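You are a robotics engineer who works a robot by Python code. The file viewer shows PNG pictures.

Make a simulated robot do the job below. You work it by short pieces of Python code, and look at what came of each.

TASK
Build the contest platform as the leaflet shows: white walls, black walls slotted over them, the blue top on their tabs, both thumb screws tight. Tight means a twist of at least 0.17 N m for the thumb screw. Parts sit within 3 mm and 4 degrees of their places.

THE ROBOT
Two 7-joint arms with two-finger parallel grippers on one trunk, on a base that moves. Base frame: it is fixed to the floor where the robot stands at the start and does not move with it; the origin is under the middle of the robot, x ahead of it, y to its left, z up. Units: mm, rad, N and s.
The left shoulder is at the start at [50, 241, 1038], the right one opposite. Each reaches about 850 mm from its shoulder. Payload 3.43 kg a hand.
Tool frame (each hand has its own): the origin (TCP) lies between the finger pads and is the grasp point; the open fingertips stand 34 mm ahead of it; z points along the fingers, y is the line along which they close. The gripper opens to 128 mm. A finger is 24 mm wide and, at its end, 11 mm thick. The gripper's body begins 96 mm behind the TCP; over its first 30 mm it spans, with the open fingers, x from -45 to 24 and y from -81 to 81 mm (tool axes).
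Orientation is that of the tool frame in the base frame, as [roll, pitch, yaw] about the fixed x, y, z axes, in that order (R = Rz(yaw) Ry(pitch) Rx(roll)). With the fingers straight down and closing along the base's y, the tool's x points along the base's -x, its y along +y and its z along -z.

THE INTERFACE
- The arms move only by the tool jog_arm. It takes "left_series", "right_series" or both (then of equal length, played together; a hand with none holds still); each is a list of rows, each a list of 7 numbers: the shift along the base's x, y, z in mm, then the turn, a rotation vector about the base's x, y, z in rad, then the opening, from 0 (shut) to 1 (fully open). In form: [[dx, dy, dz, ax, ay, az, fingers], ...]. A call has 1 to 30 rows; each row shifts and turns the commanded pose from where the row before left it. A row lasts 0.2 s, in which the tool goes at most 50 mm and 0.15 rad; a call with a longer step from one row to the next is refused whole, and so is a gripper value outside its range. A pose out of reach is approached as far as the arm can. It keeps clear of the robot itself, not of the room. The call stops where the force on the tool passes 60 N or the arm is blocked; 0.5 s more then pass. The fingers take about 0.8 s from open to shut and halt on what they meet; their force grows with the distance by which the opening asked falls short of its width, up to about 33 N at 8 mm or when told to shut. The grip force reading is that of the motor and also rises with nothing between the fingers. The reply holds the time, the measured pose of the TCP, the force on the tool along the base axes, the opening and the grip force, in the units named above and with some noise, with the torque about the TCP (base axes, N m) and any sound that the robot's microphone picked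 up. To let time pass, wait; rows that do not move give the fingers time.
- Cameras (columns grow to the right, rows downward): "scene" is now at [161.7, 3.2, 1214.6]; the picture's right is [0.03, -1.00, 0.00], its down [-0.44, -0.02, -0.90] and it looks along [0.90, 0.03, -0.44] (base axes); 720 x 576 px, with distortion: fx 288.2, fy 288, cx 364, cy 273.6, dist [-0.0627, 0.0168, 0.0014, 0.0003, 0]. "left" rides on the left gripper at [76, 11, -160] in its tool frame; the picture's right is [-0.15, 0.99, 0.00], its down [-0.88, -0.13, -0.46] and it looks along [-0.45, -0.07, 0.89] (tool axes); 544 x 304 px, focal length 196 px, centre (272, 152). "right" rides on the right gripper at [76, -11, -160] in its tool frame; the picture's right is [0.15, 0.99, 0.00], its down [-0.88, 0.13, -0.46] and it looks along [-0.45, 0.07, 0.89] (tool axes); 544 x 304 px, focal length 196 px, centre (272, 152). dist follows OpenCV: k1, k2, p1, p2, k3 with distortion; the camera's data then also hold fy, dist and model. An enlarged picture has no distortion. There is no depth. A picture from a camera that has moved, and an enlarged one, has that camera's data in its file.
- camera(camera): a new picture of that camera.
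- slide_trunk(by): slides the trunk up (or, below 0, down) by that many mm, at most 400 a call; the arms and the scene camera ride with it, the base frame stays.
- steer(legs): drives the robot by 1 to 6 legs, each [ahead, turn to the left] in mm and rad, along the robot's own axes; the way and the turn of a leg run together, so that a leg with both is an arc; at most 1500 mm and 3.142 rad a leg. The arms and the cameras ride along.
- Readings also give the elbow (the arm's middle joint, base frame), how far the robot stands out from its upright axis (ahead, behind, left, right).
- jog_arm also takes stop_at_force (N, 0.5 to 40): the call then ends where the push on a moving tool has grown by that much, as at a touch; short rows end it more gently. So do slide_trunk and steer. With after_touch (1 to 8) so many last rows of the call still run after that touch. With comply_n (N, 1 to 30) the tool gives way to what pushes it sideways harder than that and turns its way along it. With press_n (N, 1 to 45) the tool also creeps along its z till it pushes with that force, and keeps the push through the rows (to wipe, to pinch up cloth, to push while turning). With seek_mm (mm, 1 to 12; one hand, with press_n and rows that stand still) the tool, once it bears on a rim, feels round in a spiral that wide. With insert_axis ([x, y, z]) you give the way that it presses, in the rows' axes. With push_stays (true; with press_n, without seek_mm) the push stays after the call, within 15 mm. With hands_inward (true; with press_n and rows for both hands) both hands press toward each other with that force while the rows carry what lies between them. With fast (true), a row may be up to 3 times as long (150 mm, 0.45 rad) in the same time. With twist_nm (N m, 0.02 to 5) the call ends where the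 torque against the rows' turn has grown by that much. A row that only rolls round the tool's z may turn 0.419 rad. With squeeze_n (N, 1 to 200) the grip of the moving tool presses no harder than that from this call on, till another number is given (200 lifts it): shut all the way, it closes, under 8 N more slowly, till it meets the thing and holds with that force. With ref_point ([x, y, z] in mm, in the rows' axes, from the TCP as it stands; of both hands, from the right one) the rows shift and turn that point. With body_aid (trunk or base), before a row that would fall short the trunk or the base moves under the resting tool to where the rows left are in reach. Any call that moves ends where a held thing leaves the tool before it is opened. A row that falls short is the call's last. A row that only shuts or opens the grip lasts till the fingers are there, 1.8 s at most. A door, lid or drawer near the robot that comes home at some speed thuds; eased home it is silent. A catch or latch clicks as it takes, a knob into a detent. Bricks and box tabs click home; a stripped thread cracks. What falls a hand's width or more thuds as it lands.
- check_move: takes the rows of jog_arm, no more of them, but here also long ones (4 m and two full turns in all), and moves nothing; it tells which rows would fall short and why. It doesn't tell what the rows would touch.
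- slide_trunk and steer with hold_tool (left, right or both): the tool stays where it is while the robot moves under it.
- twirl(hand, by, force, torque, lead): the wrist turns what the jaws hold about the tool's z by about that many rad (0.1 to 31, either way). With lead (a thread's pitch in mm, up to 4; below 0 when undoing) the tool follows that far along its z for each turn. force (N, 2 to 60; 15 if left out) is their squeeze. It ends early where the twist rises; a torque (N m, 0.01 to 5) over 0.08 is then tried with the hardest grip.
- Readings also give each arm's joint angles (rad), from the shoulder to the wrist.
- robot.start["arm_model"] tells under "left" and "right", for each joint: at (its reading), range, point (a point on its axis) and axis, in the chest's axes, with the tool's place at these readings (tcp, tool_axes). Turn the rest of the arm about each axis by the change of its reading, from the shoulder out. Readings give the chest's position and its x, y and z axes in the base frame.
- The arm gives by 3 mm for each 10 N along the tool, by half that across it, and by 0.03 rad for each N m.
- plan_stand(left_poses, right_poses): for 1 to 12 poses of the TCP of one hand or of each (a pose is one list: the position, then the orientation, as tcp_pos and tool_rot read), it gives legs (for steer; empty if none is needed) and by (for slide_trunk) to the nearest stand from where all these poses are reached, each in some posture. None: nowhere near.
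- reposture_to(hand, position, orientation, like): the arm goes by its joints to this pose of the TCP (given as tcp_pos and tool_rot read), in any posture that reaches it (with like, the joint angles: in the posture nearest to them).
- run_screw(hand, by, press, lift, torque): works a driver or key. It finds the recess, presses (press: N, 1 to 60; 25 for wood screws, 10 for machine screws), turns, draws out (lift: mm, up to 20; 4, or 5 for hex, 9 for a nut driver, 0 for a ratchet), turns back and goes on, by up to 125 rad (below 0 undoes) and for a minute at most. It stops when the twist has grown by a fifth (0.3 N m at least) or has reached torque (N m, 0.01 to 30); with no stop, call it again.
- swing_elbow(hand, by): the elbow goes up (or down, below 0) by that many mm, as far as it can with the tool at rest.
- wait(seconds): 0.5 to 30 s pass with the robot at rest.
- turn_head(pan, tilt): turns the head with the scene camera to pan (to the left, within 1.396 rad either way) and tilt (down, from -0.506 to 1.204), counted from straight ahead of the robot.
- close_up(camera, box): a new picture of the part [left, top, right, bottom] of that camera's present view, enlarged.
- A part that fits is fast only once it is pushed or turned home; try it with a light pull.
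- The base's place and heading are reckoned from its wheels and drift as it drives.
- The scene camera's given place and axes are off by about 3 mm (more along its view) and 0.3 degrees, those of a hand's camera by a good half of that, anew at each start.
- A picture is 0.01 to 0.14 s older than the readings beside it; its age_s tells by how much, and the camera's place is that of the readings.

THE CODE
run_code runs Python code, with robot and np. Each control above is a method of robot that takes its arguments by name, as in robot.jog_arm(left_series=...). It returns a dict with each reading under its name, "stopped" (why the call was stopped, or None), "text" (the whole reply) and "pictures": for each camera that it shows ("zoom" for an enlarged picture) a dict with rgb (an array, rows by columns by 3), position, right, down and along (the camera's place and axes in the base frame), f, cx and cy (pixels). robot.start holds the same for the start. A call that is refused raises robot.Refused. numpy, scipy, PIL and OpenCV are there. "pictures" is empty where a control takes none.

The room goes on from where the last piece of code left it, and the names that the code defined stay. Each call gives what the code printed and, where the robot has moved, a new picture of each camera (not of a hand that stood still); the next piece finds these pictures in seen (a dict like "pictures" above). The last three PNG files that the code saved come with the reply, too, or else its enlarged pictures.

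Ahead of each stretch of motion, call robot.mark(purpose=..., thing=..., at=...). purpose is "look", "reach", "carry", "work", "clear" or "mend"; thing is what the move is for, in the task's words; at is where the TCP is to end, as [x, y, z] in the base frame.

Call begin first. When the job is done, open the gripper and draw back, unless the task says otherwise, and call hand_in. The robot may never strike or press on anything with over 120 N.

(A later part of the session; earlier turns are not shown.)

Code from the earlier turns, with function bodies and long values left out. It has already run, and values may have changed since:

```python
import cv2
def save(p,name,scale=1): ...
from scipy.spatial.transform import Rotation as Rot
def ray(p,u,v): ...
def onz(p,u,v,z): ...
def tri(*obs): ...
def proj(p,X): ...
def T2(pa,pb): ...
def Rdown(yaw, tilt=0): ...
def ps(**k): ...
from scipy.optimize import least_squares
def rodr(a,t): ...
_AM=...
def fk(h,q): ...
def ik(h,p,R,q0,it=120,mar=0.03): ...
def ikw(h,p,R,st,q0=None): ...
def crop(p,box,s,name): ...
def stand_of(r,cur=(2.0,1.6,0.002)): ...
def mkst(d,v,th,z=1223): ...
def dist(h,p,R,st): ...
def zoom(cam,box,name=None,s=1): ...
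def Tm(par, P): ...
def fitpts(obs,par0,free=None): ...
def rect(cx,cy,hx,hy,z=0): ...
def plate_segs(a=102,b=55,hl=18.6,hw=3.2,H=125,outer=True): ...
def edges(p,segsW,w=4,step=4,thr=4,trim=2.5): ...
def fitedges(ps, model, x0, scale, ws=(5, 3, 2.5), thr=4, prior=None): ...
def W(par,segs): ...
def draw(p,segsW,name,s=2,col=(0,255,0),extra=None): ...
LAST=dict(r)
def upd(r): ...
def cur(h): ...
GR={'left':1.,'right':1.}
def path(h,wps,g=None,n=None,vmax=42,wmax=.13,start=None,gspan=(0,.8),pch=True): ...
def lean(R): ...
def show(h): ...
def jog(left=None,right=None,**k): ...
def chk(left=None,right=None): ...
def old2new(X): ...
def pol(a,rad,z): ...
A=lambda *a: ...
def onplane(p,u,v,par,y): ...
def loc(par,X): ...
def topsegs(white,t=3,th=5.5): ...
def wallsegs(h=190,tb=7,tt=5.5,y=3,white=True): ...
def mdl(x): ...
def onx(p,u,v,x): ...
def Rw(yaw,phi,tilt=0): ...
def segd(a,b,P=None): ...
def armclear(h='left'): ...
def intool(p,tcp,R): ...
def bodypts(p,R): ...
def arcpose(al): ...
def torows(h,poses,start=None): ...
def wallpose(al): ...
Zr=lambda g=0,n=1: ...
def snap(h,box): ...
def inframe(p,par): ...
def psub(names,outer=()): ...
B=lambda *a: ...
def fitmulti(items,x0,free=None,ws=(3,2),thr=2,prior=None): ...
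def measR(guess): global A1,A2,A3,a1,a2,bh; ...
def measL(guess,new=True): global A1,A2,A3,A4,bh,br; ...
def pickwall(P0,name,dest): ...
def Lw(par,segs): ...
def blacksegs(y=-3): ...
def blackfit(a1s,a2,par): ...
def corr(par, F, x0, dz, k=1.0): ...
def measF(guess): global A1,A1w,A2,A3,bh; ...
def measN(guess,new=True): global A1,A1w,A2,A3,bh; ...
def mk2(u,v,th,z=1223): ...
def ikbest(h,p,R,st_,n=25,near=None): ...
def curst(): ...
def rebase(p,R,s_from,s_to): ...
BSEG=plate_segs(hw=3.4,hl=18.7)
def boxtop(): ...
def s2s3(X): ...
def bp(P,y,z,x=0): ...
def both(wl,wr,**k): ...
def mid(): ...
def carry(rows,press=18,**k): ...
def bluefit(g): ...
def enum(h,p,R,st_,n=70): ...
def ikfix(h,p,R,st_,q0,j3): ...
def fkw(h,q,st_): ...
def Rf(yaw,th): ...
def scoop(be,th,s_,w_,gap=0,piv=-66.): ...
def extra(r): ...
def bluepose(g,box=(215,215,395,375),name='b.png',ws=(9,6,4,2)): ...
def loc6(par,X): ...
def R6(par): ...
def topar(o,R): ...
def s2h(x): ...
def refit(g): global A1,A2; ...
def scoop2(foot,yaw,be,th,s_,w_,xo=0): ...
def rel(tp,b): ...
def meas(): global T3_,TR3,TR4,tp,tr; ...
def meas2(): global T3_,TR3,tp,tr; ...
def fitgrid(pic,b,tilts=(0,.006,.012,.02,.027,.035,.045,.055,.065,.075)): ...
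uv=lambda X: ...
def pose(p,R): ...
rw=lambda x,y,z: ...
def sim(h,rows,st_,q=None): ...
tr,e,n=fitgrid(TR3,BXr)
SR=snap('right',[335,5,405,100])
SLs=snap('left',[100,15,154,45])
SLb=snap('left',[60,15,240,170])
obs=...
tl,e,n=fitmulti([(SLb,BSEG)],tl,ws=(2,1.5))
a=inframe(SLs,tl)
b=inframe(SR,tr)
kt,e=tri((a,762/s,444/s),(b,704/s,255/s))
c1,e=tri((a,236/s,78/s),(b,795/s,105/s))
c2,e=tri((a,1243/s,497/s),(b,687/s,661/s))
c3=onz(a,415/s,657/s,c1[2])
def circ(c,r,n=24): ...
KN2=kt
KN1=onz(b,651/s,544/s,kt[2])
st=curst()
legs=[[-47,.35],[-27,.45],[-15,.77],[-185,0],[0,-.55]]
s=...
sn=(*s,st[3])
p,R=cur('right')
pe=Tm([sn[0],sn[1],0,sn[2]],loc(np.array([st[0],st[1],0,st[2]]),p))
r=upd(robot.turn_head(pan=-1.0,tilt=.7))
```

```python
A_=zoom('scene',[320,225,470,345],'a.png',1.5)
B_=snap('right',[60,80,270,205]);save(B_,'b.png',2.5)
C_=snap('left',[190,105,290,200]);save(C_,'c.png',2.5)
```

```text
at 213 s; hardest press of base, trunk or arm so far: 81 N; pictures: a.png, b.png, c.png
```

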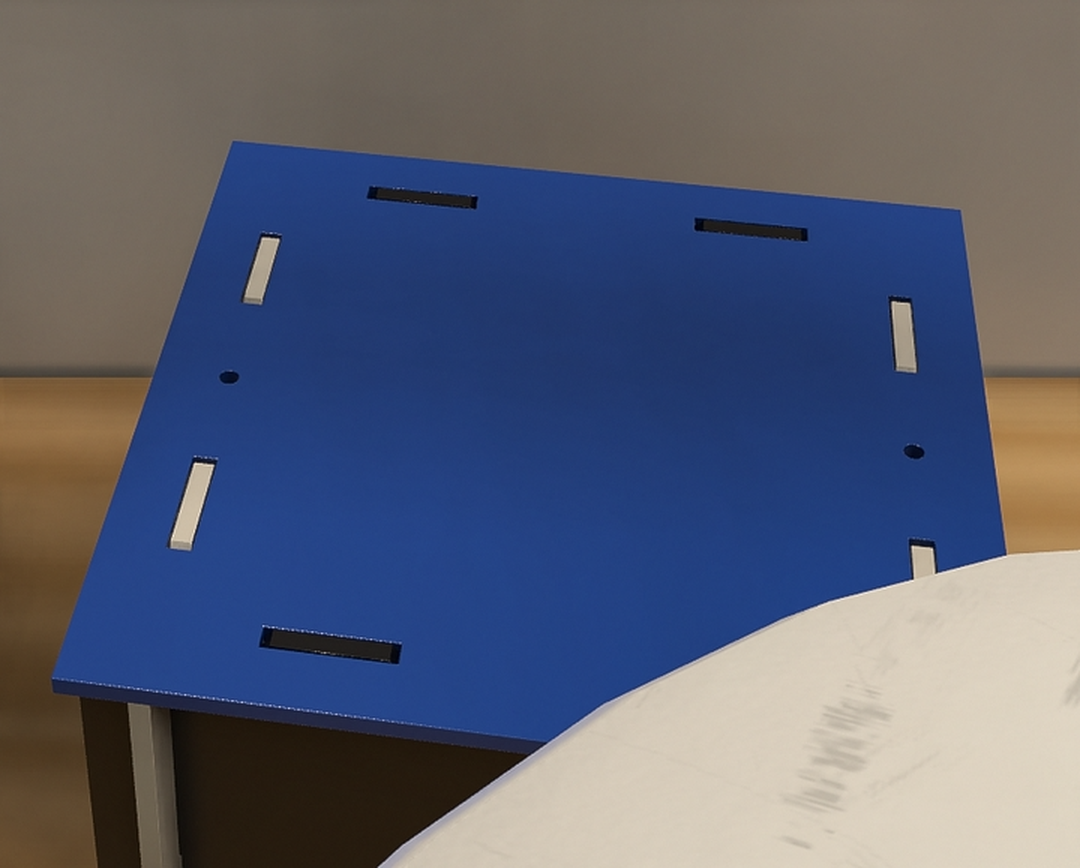

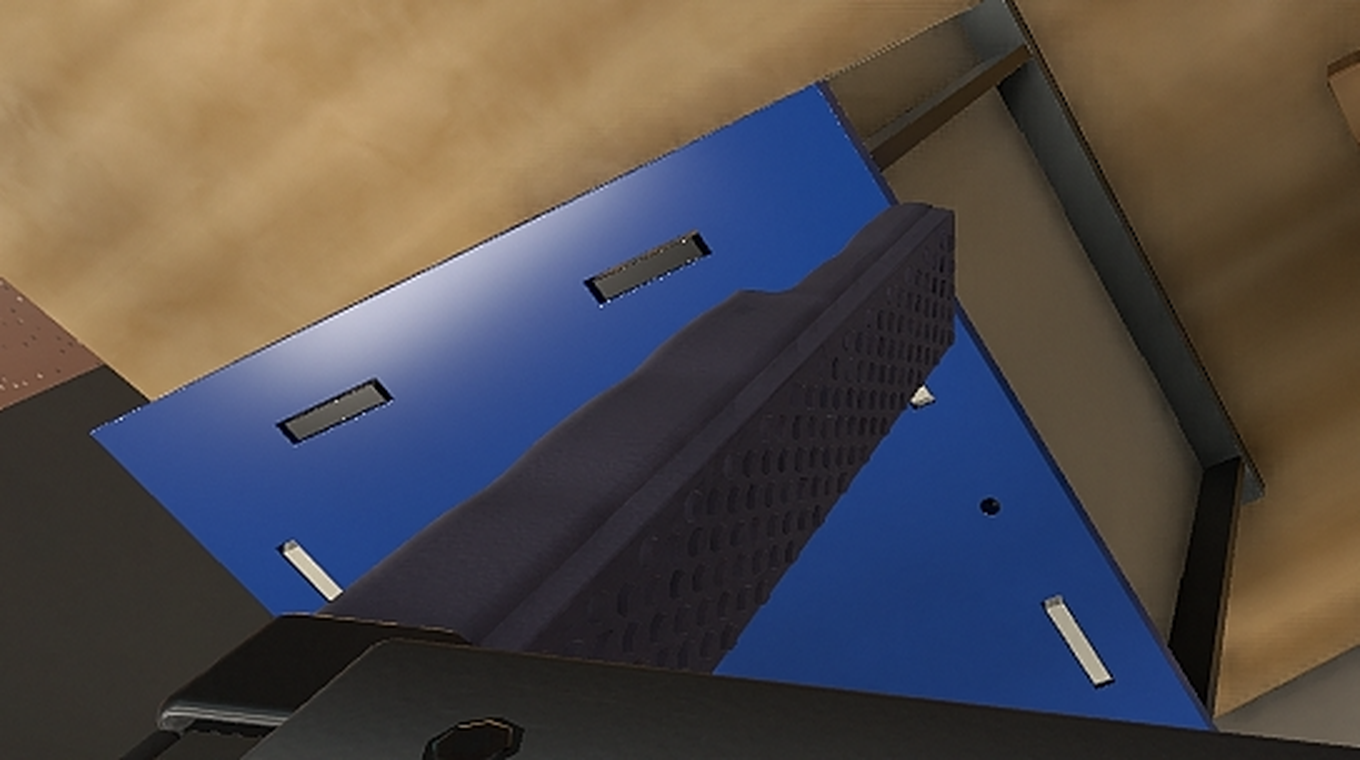

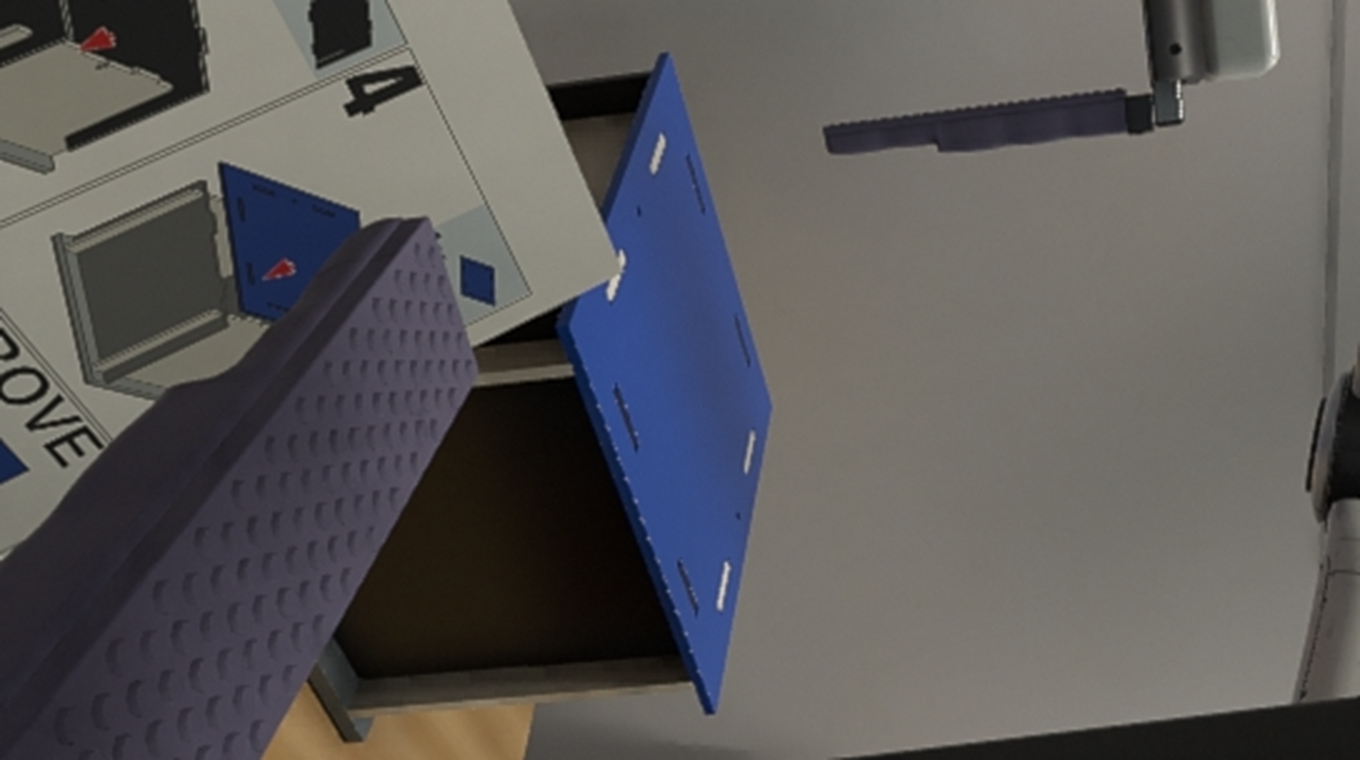

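```python
def fp(pic,s,L,g):
    t,e=fitpts([(pic,P,(u/s,v/s)) for P,u,v in L],g);t2,e2,n=fitmulti([(pic,BSEG)],t,ws=(2,1.5));print(t,round(e,2),t2,e2,n);return t2
ts=fp(A_,1.5,[((125,125,0),233,141),((125,-125,0),961,210),((-125,125,0),52,680),((0,102,0),229,377),((0,-102,0),914,451)],tr)
tr=fp(B_,2.5,[((-125,125,0),817,83),((-125,-125,0),90,432),((0,102,0),990,506),((55,102,0),1078,641),((-102,-55,0),336,411)],tr)
tl=fp(C_,2.5,[((125,125,0),668,53),((125,-125,0),772,405),((-125,-125,0),714,713),((-125,125,0),567,324),((0,102,0),639,211),((0,-102,0),738,516)],tr)
st=curst();print(st)
p,R=cur('right')
TOP=np.r_[tr[:2],962.5,tr[3]]
for k in (KN2,KN1):
    K=Tm(TOP,k);Rg=Rdown(TOP[3]+.05);print(K,dist('right',K+[0,0,22],Rg,st),dist('right',K+[0,0,250],Rg,st))
    rows=path('right',[(K+[0,0,250],Rg)],g=.35)
    rows+=path('right',[(K+[0,0,20],Rg)],g=.35,start=(K+[0,0,250],Rg))
    chk(None,rows)
sim('right',rows,st)
```

```text
[ 915.169 -264.242  967.771    0.102    0.004   -0.002] 0.32 [ 915.264 -264.083  967.468    0.101    0.004   -0.002] 0.055 527
[ 920.168 -266.085  964.732    0.105   -0.004    0.001] 0.15 [ 920.365 -265.678  965.678    0.107   -0.003   -0.002] 0.097 235
[ 923.57  -267.631  958.868    0.103   -0.004    0.003] 0.34 [ 919.307 -265.58   960.511    0.107   -0.001    0.004] 0.073 200
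(350.5, -399.0, np.float64(1.261790583428724), 1223.2)
[1113.023 -234.313  799.194] 576.052301889217 555.0867669489242
every row is in reach
[1132.095 -301.985  799.194] 575.1219416453197 554.1212070403244
every row is in reach
[ 851.  -47. 1114.] [ 2.13  0.98 -1.98  1.5  -1.27  1.66 -0.99] 0.0 [ 881. -345. 1317.] 373 357 191
[ 875.  -68. 1108.] [ 2.15  1.06 -1.99  1.52 -1.3   1.67 -1.09] 0.0 [ 889. -366. 1308.] 377 363 205
[ 903.  -94. 1102.] [ 2.17  1.15 -2.    1.54 -1.34  1.69 -1.22] 0.0001 [ 896. -392. 1296.] 381 373 227
[ 932. -121. 1095.] [ 2.18  1.24 -2.01  1.53 -1.38  1.72 -1.36] 0.0001 [ 900. -416. 1284.] 384 386 254
[ 961. -147. 1088.] [ 2.2   1.32 -2.02  1.51 -1.43  1.74 -1.51] 0.0001 [ 902. -437. 1272.] 386 401 283
[ 990. -173. 1082.] [ 2.21  1.39 -2.03  1.48 -1.47  1.76 -1.67] 0.0001 [ 902. -455. 1260.] 387 418 315
[1019. -199. 1075.] [ 2.22  1.44 -2.03  1.42 -1.52  1.77 -1.84] 0.0001 [ 902. -469. 1251.] 388 435 348
[1048. -226. 1068.] [ 2.23  1.49 -2.03  1.35 -1.56  1.78 -2.01] 0.0001 [ 900. -480. 1243.] 389 453 383
[1077. -252. 1062.] [ 2.24  1.52 -2.03  1.26 -1.6   1.77 -2.19] 0.0001 [ 899. -487. 1238.] 389 468 418
[1106. -278. 1055.] [ 2.23  1.53 -2.04  1.14 -1.63  1.76 -2.38] 0.0002 [ 899. -489. 1236.] 389 480 454
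[1125. -295. 1051.] [ 2.23  1.52 -2.04  1.05 -1.64  1.74 -2.51] 0.0001 [ 899. -488. 1237.] 389 484 478
[1132. -302. 1049.] [ 2.22  1.52 -2.05  1.01 -1.64  1.74 -2.56] 0.0009 [ 900. -487. 1237.] 389 485 487
[1132. -302. 1034.] [ 2.2   1.53 -2.07  1.02 -1.62  1.69 -2.56] 0.0 [ 899. -489. 1234.] 389 484 487
[1132. -302. 1004.] [ 2.14  1.54 -2.11  1.03 -1.57  1.61 -2.55] 0.0001 [ 899. -491. 1229.] 389 481 487
[1132. -302.  966.] [ 2.06  1.54 -2.17  1.03 -1.5   1.49 -2.55] 0.0002 [ 899. -491. 1226.] 389 475 487
[1132. -302.  929.] [ 1.97  1.51 -2.24  1.01 -1.4   1.36 -2.57] 0.0003 [ 900. -484. 1225.] 388 467 487
[1132. -302.  891.] [ 1.86  1.46 -2.31  0.97 -1.28  1.22 -2.6 ] 0.0004 [ 903. -471. 1224.] 387 457 487
[1132. -302.  853.] [ 1.71  1.4  -2.36  0.9  -1.11  1.09 -2.65] 0.0006 [ 905. -451. 1219.] 383 444 487
[1132. -302.  829.] [ 1.6   1.34 -2.37  0.85 -0.99  1.02 -2.7 ] 0.0003 [ 906. -435. 1211.] 379 432 487
[1132. -302.  819.] [ 1.55  1.32 -2.37  0.82 -0.94  1.   -2.72] 0.0001 [ 906. -429. 1207.] 376 427 487
at 213 s; hardest press of base, trunk or arm so far: 81 N; pictures: scene
```

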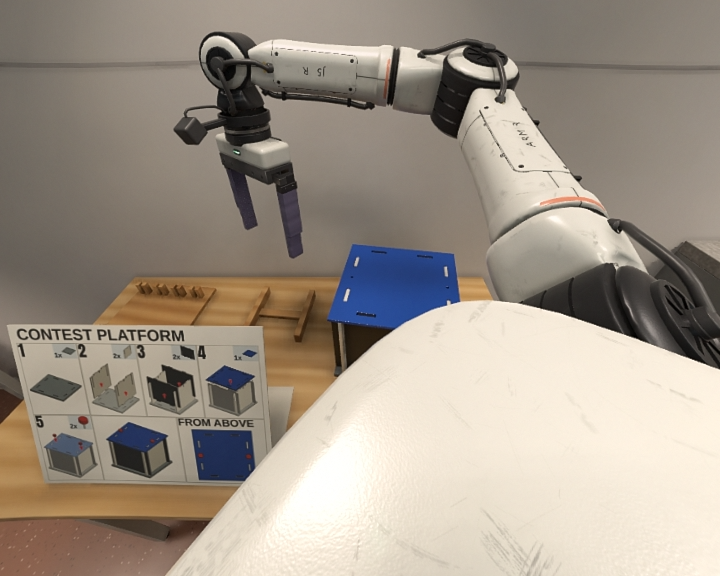

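```python
HA=zoom('scene',[140,20,340,200],'a.png',1.6)
HB=snap('left',[250,65,370,135]);save(HB,'b.png',2.5)
p,R=cur('right');print(intool(HA,p,R)['position'],intool(HB,p,R)['position'])
HC=snap('left',[0,0,544,304]);save(HC,'c.png',2.5)
print(_AM['right']['rg'])
```

```text
[ 231.196 -413.447 -260.209] [ 629.014 -100.857  -73.343]
[[-1.152  2.967]
 [-0.401  2.566]
 [-2.566  2.566]
 [ 0.035  2.513]
 [-2.862  2.862]
 [-2.007  2.007]
 [-3.002  3.002]]
at 213 s; hardest press of base, trunk or arm so far: 81 N; pictures: a.png, b.png, c.png
```

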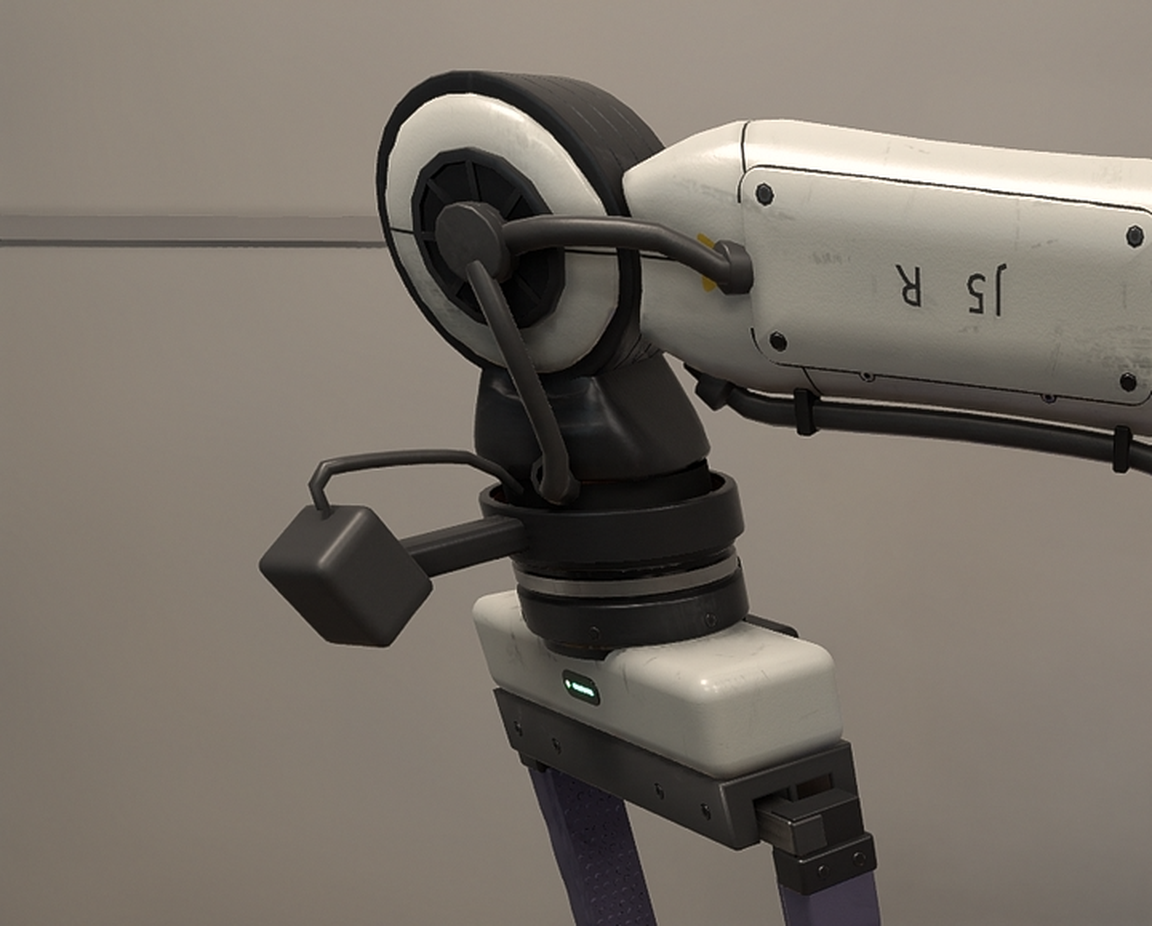

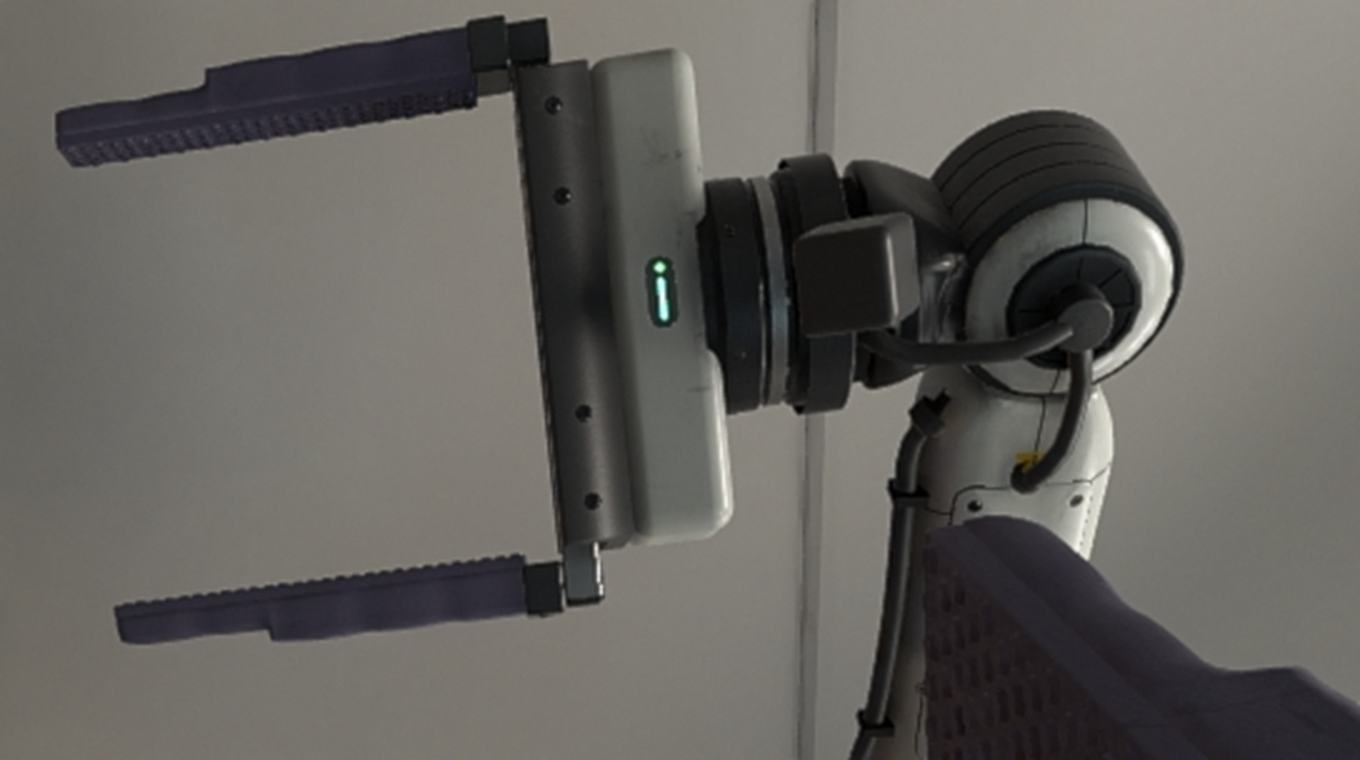

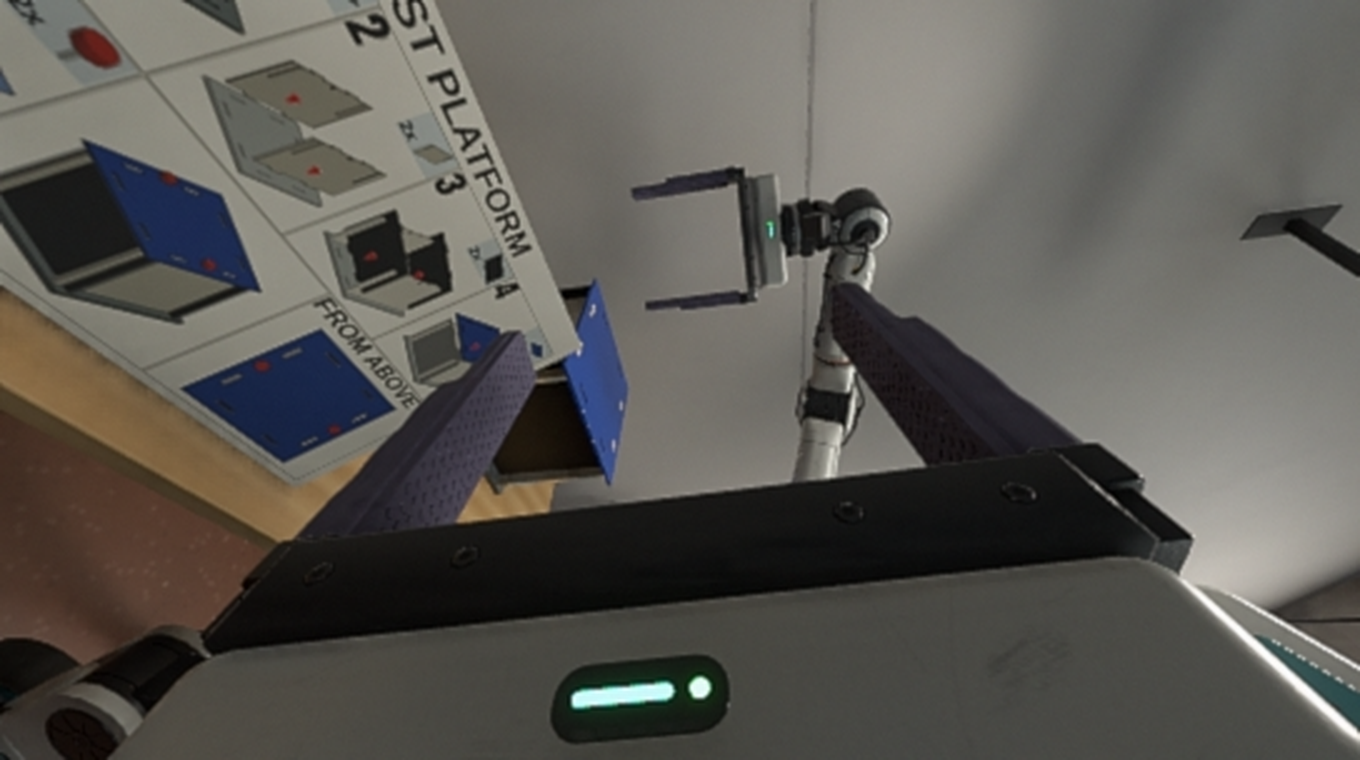

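```python
TA=TOP[3]+.156;U3=np.array([np.cos(TA),np.sin(TA),0]);V3=np.array([-np.sin(TA),np.cos(TA),0])
a=intool(HA,p,R);b=intool(HB,p,R)
print('led',tri((a,569/1.6,680/1.6),(b,660/2.5,266/2.5)))
print('cam low corner',tri((a,386/1.6,647/1.6),(b,803/2.5,333/2.5)))
print('cam other low',tri((a,330/1.6,643/1.6),(b,795/2.5,240/2.5)))
print('cam back',tri((a,260/1.6,565/1.6),(b,888/2.5,218/2.5)))
print('hub',tri((a,467/1.6,238/1.6),(b,1091/2.5,323/2.5)))
def dray(pic,u,v,X):
    o,d=ray(pic,u,v);return np.linalg.norm(np.cross(np.array(X)-o,d))
for q in ((1040,110),(1183,260),(1100,120),(960,140)):print('wrist r',dray(b,q[0]/2.5,q[1]/2.5,[0,0,-236]))
def uz(o1,o2):
    L=[]
    for pic,u,v in (o1,o2):
        o,d=ray(pic,u,v);L.append((np.array([o@U3,o[2]]),np.array([d@U3,d[2]])))
    t=np.linalg.solve(np.c_[L[0][1],-L[1][1]],L[1][0]-L[0][0]);return L[0][0]+t[0]*L[0][1]
print('rail lower front',uz((HA,200/1.6,239/1.6),(HB,818/2.5,80/2.5)),'upper front',uz((HA,200/1.6,214/1.6),(HB,836/2.5,80/2.5)))
print('screws u',Tm(TOP,KN1)@U3,Tm(TOP,KN2)@U3,'table edge',Tm(TOP,[258,-12.5,0])@U3)
HD=snap('left',[305,10,345,40]);save(HD,'b.png',2)
HE=zoom('scene',[100,52,140,84],'a.png')
```

```text
led (array([  25.337,    9.514, -129.766]), [4.34, 4.34])
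cam low corner (array([  85.263,  -21.933, -157.099]), [4.24, 4.24])
cam other low (array([  90.774,   -0.96 , -155.899]), [3.81, 3.81])
cam back (array([  99.689,   -0.751, -175.979]), [3.53, 3.53])
hub (array([  35.449,  -22.581, -237.97 ]), [4.18, 4.18])
wrist r 39.14701816162627
wrist r 31.94903921575226
wrist r 35.929054362493375
wrist r 42.305131379682024
rail lower front [1124.012 1340.64 ] upper front [1130.991 1349.233]
screws u 1014.6940840123227 1013.8670835483844 table edge 1072.603028052416
at 213 s; hardest press of base, trunk or arm so far: 81 N; pictures: b.png, a.png
```

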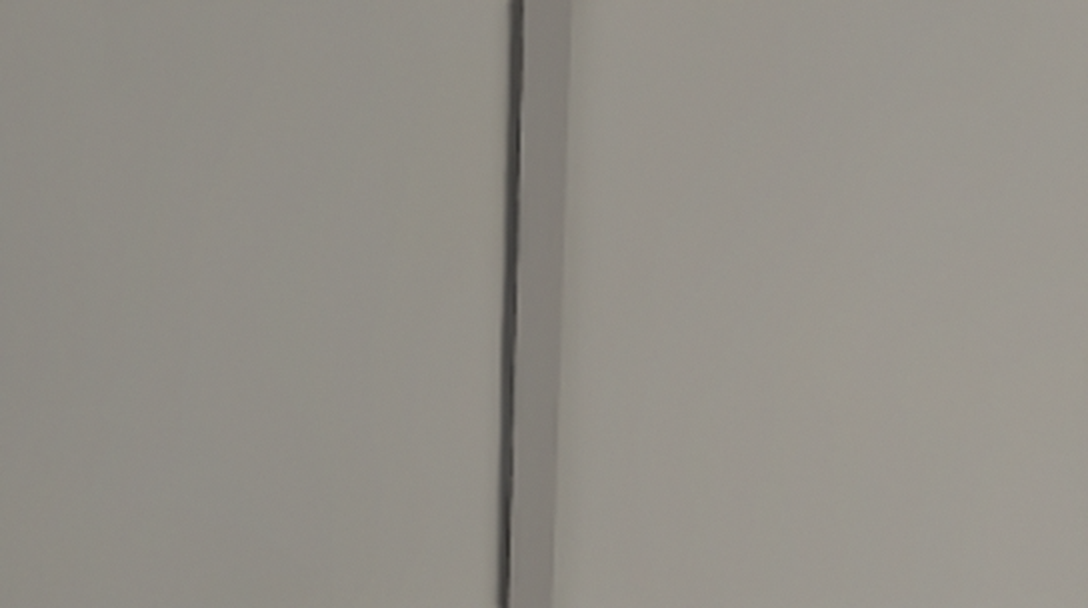

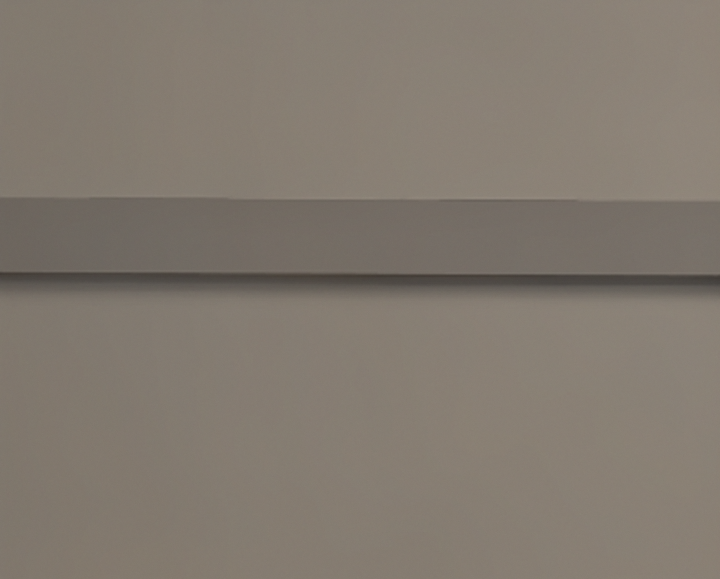

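```python
Rg=Rdown(TOP[3]+.06)
wps=[(Tm(TOP,[110,130,115]),Rdown(TOP[3]-.08)),(Tm(TOP,[177,40,55]),Rg),(Tm(TOP,[188,14,-20]),Rg),(Tm(TOP,[192,10.6,-90]),Rg)]
rows=path('right',wps,g=46/128,vmax=36,gspan=(0,.6))
if 'every row' in chk(None,rows):
    robot.mark(purpose='reach',thing='thumb screw',at=[float(v) for v in Tm(TOP,KN2)+[0,0,21]])
    jog(None,rows);print(LAST['right_joint angles'],loc(TOP,cur('right')[0]))
    G1=snap('right',[200,90,350,200]);save(G1,'a.png',2.5)
    G0=snap('right',[0,0,544,304]);draw(G0,W(TOP,BSEG),'b.png',2.5,extra=circ(Tm(TOP,KN2),12)+circ(Tm(TOP,KN1),12))
```

```text
every row is in reach
right [1109.4 -233.6  871.6] yaw 0.1616 tilt [-0.004 -0.003] F [0.7, -0.5, 0.4] T [0.0, -0.02, 0.0] w 45.2 gf 0.0 elb [902.9, -425.4, 1215.6]
[1.597, 1.328, -2.086, 0.956, -1.272, 1.182, -2.477] [191.379  11.719 -90.9  ]
at 216 s; hardest press of base, trunk or arm so far: 81 N; pictures: scene, right, a.png, b.png
```

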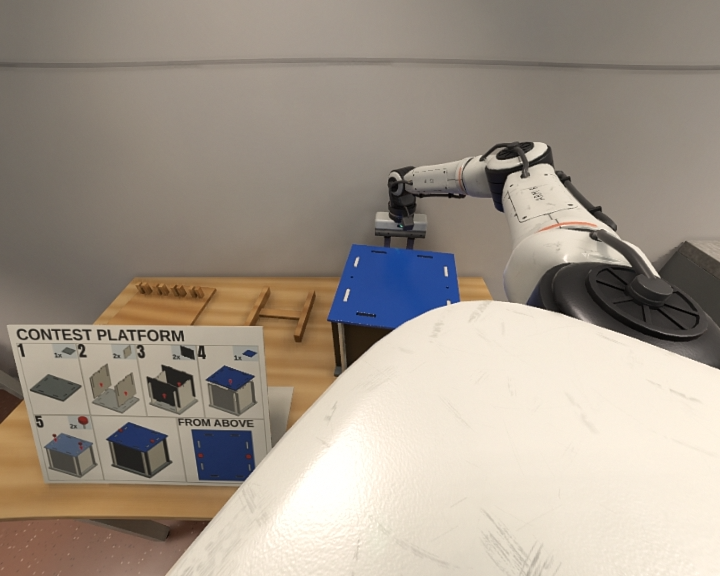

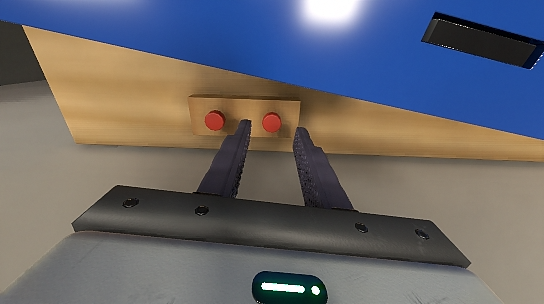

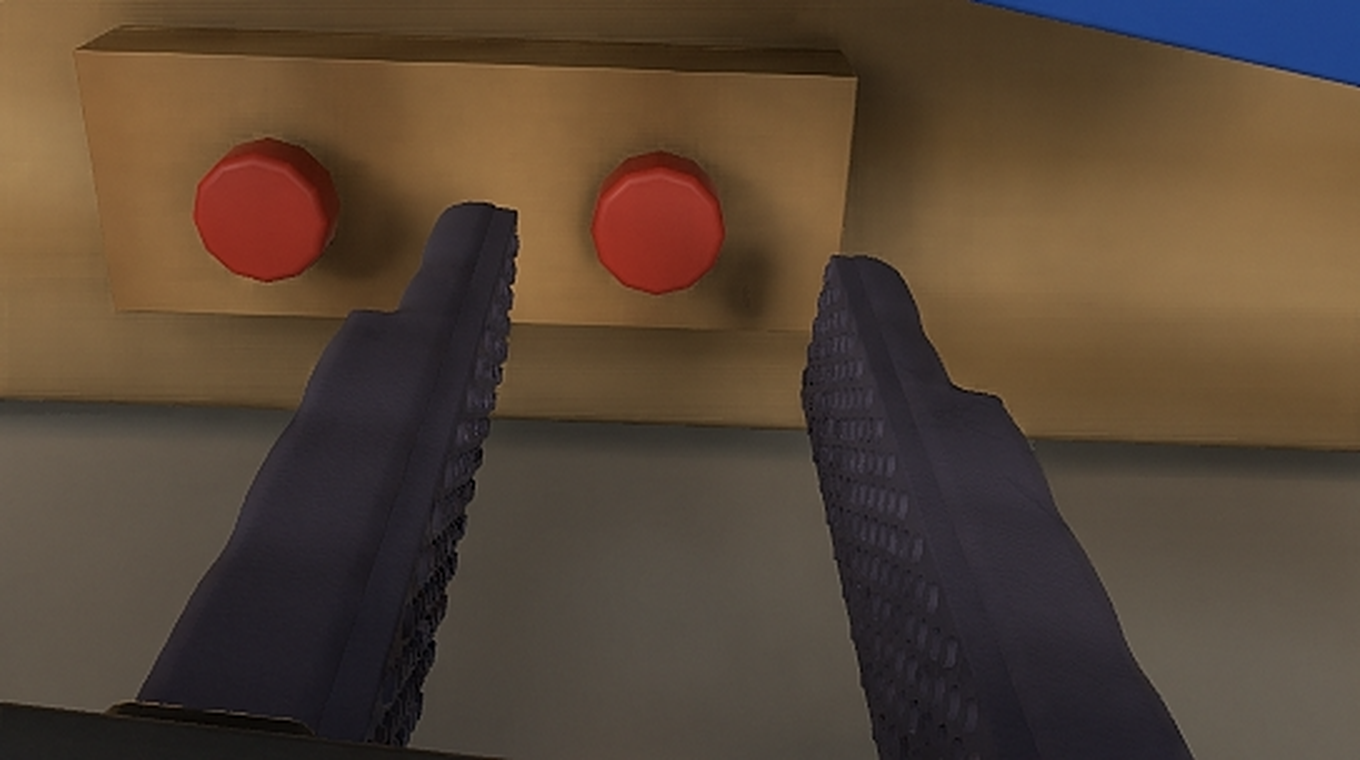

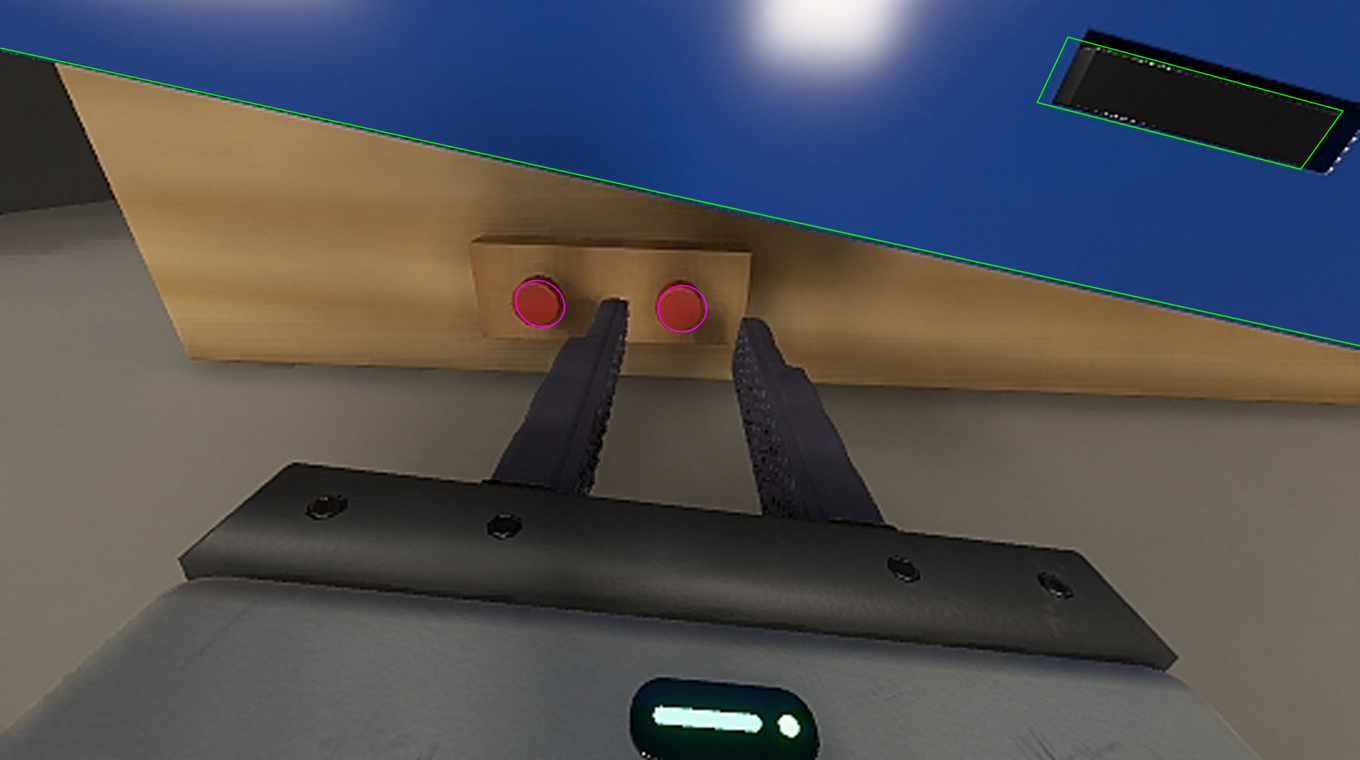

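```python
def redpts(pic,near):
    im=pic['rgb'].astype(float);sc=(im[...,0]-im[...,1])/(im[...,0]+im[...,1]+10)
    sc=cv2.resize(sc,None,fx=4,fy=4,interpolation=cv2.INTER_CUBIC)
    m=(sc>.36).astype(np.uint8);m=cv2.morphologyEx(m,cv2.MORPH_OPEN,np.ones((5,5),np.uint8))
    cs,_=cv2.findContours(m,cv2.RETR_EXTERNAL,cv2.CHAIN_APPROX_NONE);cs=[(c[:,0]+.5)/4 for c in cs if len(c)>60]
    return min(cs,key=lambda c:np.linalg.norm(c.mean(0)-near))
def knobmodel(r=12,h=12,b=1.):
    t=np.arange(12)*np.pi/6;return np.concatenate([np.c_[rr*np.cos(t),rr*np.sin(t),0*t+z] for rr,z in((r-b,0),(r,-b),(r,-h+b),(r-b,-h))])
DIRS=np.array([[np.cos(t),np.sin(t)] for t in np.arange(72)*np.pi/36])
def fitknob(pics,g,free=(0,1,2,3),r=12,h=12):
    g=np.array(g,float);free=list(free);S_=[(redpts(p,proj(p,Tm(g,[0,0,-6]))[0])@DIRS.T).max(0) for p in pics];M=knobmodel(r,h)
    def res(x):
        z=g.copy();z[free]=x;return np.concatenate([(proj(p,Tm(z,M))@DIRS.T).max(0)-s for p,s in zip(pics,S_)])
    s=least_squares(res,g[free],x_scale=np.array([1,1,1,.05,.05,.05])[free],loss='cauchy',f_scale=.5);g[free]=s.x;return g,round(float(np.sqrt(np.mean(s.fun**2))),2)
p,R=cur('right')
for k in(KN2,KN1):
    for rr in(12,11.75):
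        g,e=fitknob([G1],np.r_[Tm(TOP,k),.263,0,0],r=rr);print(rr,g,e,loc(TOP,g[:3]),R.inv().apply(g[:3]-p))
gt=intool(G1,p,R)
print(proj(gt,[[12,-22.6,34],[12,22.6,34],[-12,22.6,34]])*2.5)
for q in((518,210),(832,256),(803,378)):print(onz(gt,q[0]/2.5,q[1]/2.5,34))
print(gt['position'],gt['along'])
```

```text
12 [1114.189 -235.427  798.031    0.283    0.       0.   ] 0.41 [ 195.945    9.392 -164.469] [-4.285 -2.235 73.589]
11.75 [1112.727 -235.879  802.58     0.282    0.       0.   ] 0.4 [ 194.444    9.098 -159.92 ] [-2.779 -2.467 69.038]
12 [1133.32  -304.27   799.096    0.273    0.       0.   ] 0.39 [ 207.619  -61.1   -163.404] [-12.093 -73.264  72.866]
11.75 [1131.545 -303.437  803.5      0.273    0.       0.   ] 0.38 [ 205.944  -60.083 -159.   ] [-10.484 -72.177  68.453]
[[538.584 198.719]
 [837.706 241.67 ]
 [806.264 384.627]]
[  9.812 -25.447  34.   ]
[ 9.639 22.211 34.   ]
[-10.951  21.853  34.   ]
[  74.844  -14.32  -160.386] [-0.449  0.069  0.891]
at 216 s; hardest press of base, trunk or arm so far: 81 N; pictures: none, as the robot has not moved
```

```python
for i in range(4):
    r=robot.camera(camera='right')
    if i==0:print(list(r.keys()))
    pc=r['pictures']['right']
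    if 'right_tcp_pos' in r:
        pp,RR_=np.array(r['right_tcp_pos']),Rot.from_euler('xyz',r['right_tool_rot']);print(pp,r['right_tool_rot'],pc['position'],intool(pc,pp,RR_)['position'],intool(pc,pp,RR_)['along'])
    else:print(pc['position'])
print(G1['position'],G0['position'],seen['right']['position'],p)
for nm in('B_','SR','TR3','SRf'):
    q=globals()[nm];print(nm,intool(q,q['tcp'],q['R'])['position'],intool(q,q['tcp'],q['R'])['along'])
```

```text
['stopped', 'text', 'taken', 'pictures']
[1037.4 -259.1 1031.9]
[1037.4 -259.1 1031.9]
[1037.4 -259.1 1031.9]
[1037.4 -259.1 1031.9]
[1037.4 -259.1 1031.9] [1037.4 -259.1 1031.9] [1037.4 -259.1 1031.9] [1109.4 -233.6  871.6]
B_ [  76.194  -11.077 -159.692] [-0.451  0.068  0.89 ]
SR [  76.152  -12.349 -159.892] [-0.45   0.068  0.89 ]
TR3 [  76.152  -12.349 -159.892] [-0.45   0.068  0.89 ]
SRf [  76.044  -12.257 -159.892] [-0.45   0.068  0.89 ]
at 216 s; hardest press of base, trunk or arm so far: 81 N; pictures: none, as the robot has not moved
```

```python
CM=np.array([[0.15,0.99,0.00],[-0.88,0.13,-0.46],[-0.45,0.07,0.89]])
_q=[intool(globals()[nm],globals()[nm]['tcp'],globals()[nm]['R']) for nm in('B_','SR','G1','SRf')]
CM=Rot.from_matrix(np.mean([[q['right'],q['down'],q['along']] for q in _q],0)).as_matrix()
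def camtool(pic):
    R=Rot.from_matrix(np.array([pic['right'],pic['down'],pic['along']]).T@CM)
    return np.array(pic['position'])-R.apply([76-1.6,-11-1.5,-160+2.7]),R   # TCP as this camera sees it
def knobintool(g0):
    G=snap('right',[215,105,335,185]);pc,Rc=camtool(G)
    g,e=fitknob([G],g0,r=11.75)
    for d in(.17,.35):
        g2,e2=fitknob([G],g+[0,0,0,d,0,0],r=11.75)
        if e2<e:g,e=g2,e2
    kt=Rc.inv().apply(g[:3]-pc);print('knob',g,e,'in tool',kt,'tcp by cam',pc);save(G,'a.png',2.5);return g,kt,G
pc,Rc=camtool(G1);g,e=fitknob([G1],np.r_[Tm(TOP,KN2),.263,0,0],r=11.75);d=g[:3]+[0,0,21.5]-pc;print(d)
p,R=cur('right')
rows=path('right',[(p+d*[.9,.9,.5],None),(p+d,Rg)],vmax=12)+Zr(GR['right'],2)
jog(None,rows)
g,kt,G2=knobintool(g)
```

```text
[  3.682  -0.522 -50.537]
right [1114.5 -234.6  820.8] yaw 0.1736 tilt [0.004 0.001] F [0.1, 1.1, -0.1] T [0.0, -0.01, 0.0] w 45.2 gf 0.1 elb [906.0, -402.5, 1190.8]
  | left_mean force: [0.0, -0.04, 0.23]
  | right_mean force: [0.31, -0.3, 0.18]
knob [1112.417 -235.402  802.816    0.285    0.       0.   ] 1.04 in tool [ 0.66  -0.153 20.846] tcp by cam [1113.086 -235.234  823.662]
at 218 s; hardest press of base, trunk or arm so far: 81 N; pictures: scene, right, a.png
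```

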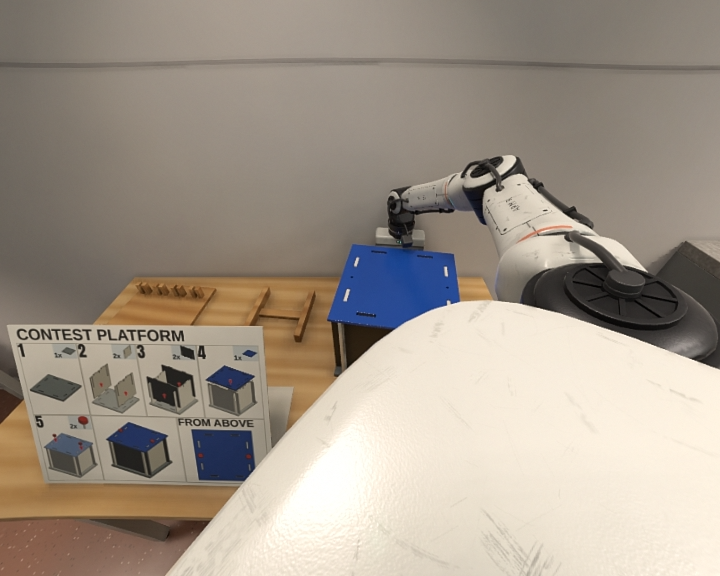

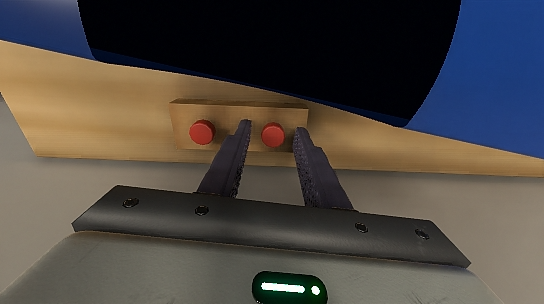

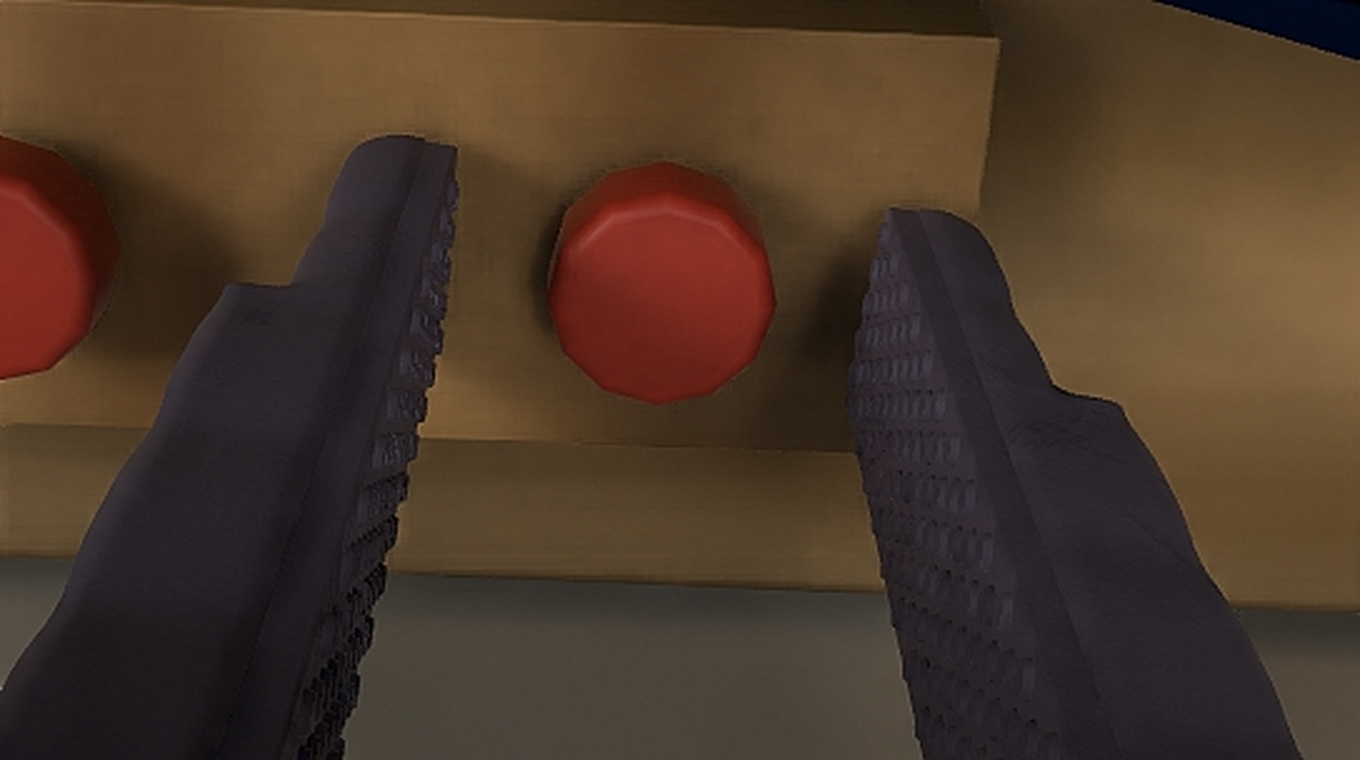

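```python
jog(None,[[0,0,0,0,0,0,x/128] for x in(34,27,22,0)]+Zr(0,1),squeeze_n=200)
g,kt,G2=knobintool(g);save(G2,'b.png',2)
if 18<LAST['right_gripper_width']<26:
    robot.mark(purpose='carry',thing='thumb screw',at=[float(v) for v in Tm(TOP,[0,102,50])])
    jog(None,[[0,0,d,0,0,0,0] for d in(2,4,5,5,5,5,4)],stop_at_force=10)
    g,kt,G2=knobintool(g+[0,0,30,0,0,0])
```

```text
right [1114.5 -234.6  820.7] yaw 0.1736 tilt [0.004 0.001] F [-0.4, -0.3, 0.7] T [-0.01, 0.0, 0.01] w 22.1 gf 32.5 elb [906.0, -402.5, 1190.8]
  | left_mean force: [0.06, -0.05, -0.03]
  | right_mean force: [-0.12, 0.08, 0.02]
knob [1112.836 -235.319  801.745    0.296    0.       0.   ] 1.07 in tool [ 0.152 -0.156 21.824] tcp by cam [1113.004 -235.24   823.569]
right [1114.2 -236.8  850.6] yaw 0.1736 tilt [0.004 0.001] F [0.9, 0.7, -0.7] T [0.03, 0.05, -0.03] w 22.1 gf 32.3 elb [905.1, -414.2, 1204.6]
knob [1113.346 -235.415  831.475    0.265    0.       0.   ] 1.08 in tool [ 0.503 -0.213 20.961] tcp by cam [1113.861 -235.226  852.436]
at 222 s; hardest press of base, trunk or arm so far: 81 N; pictures: scene, right, b.png, a.png
```

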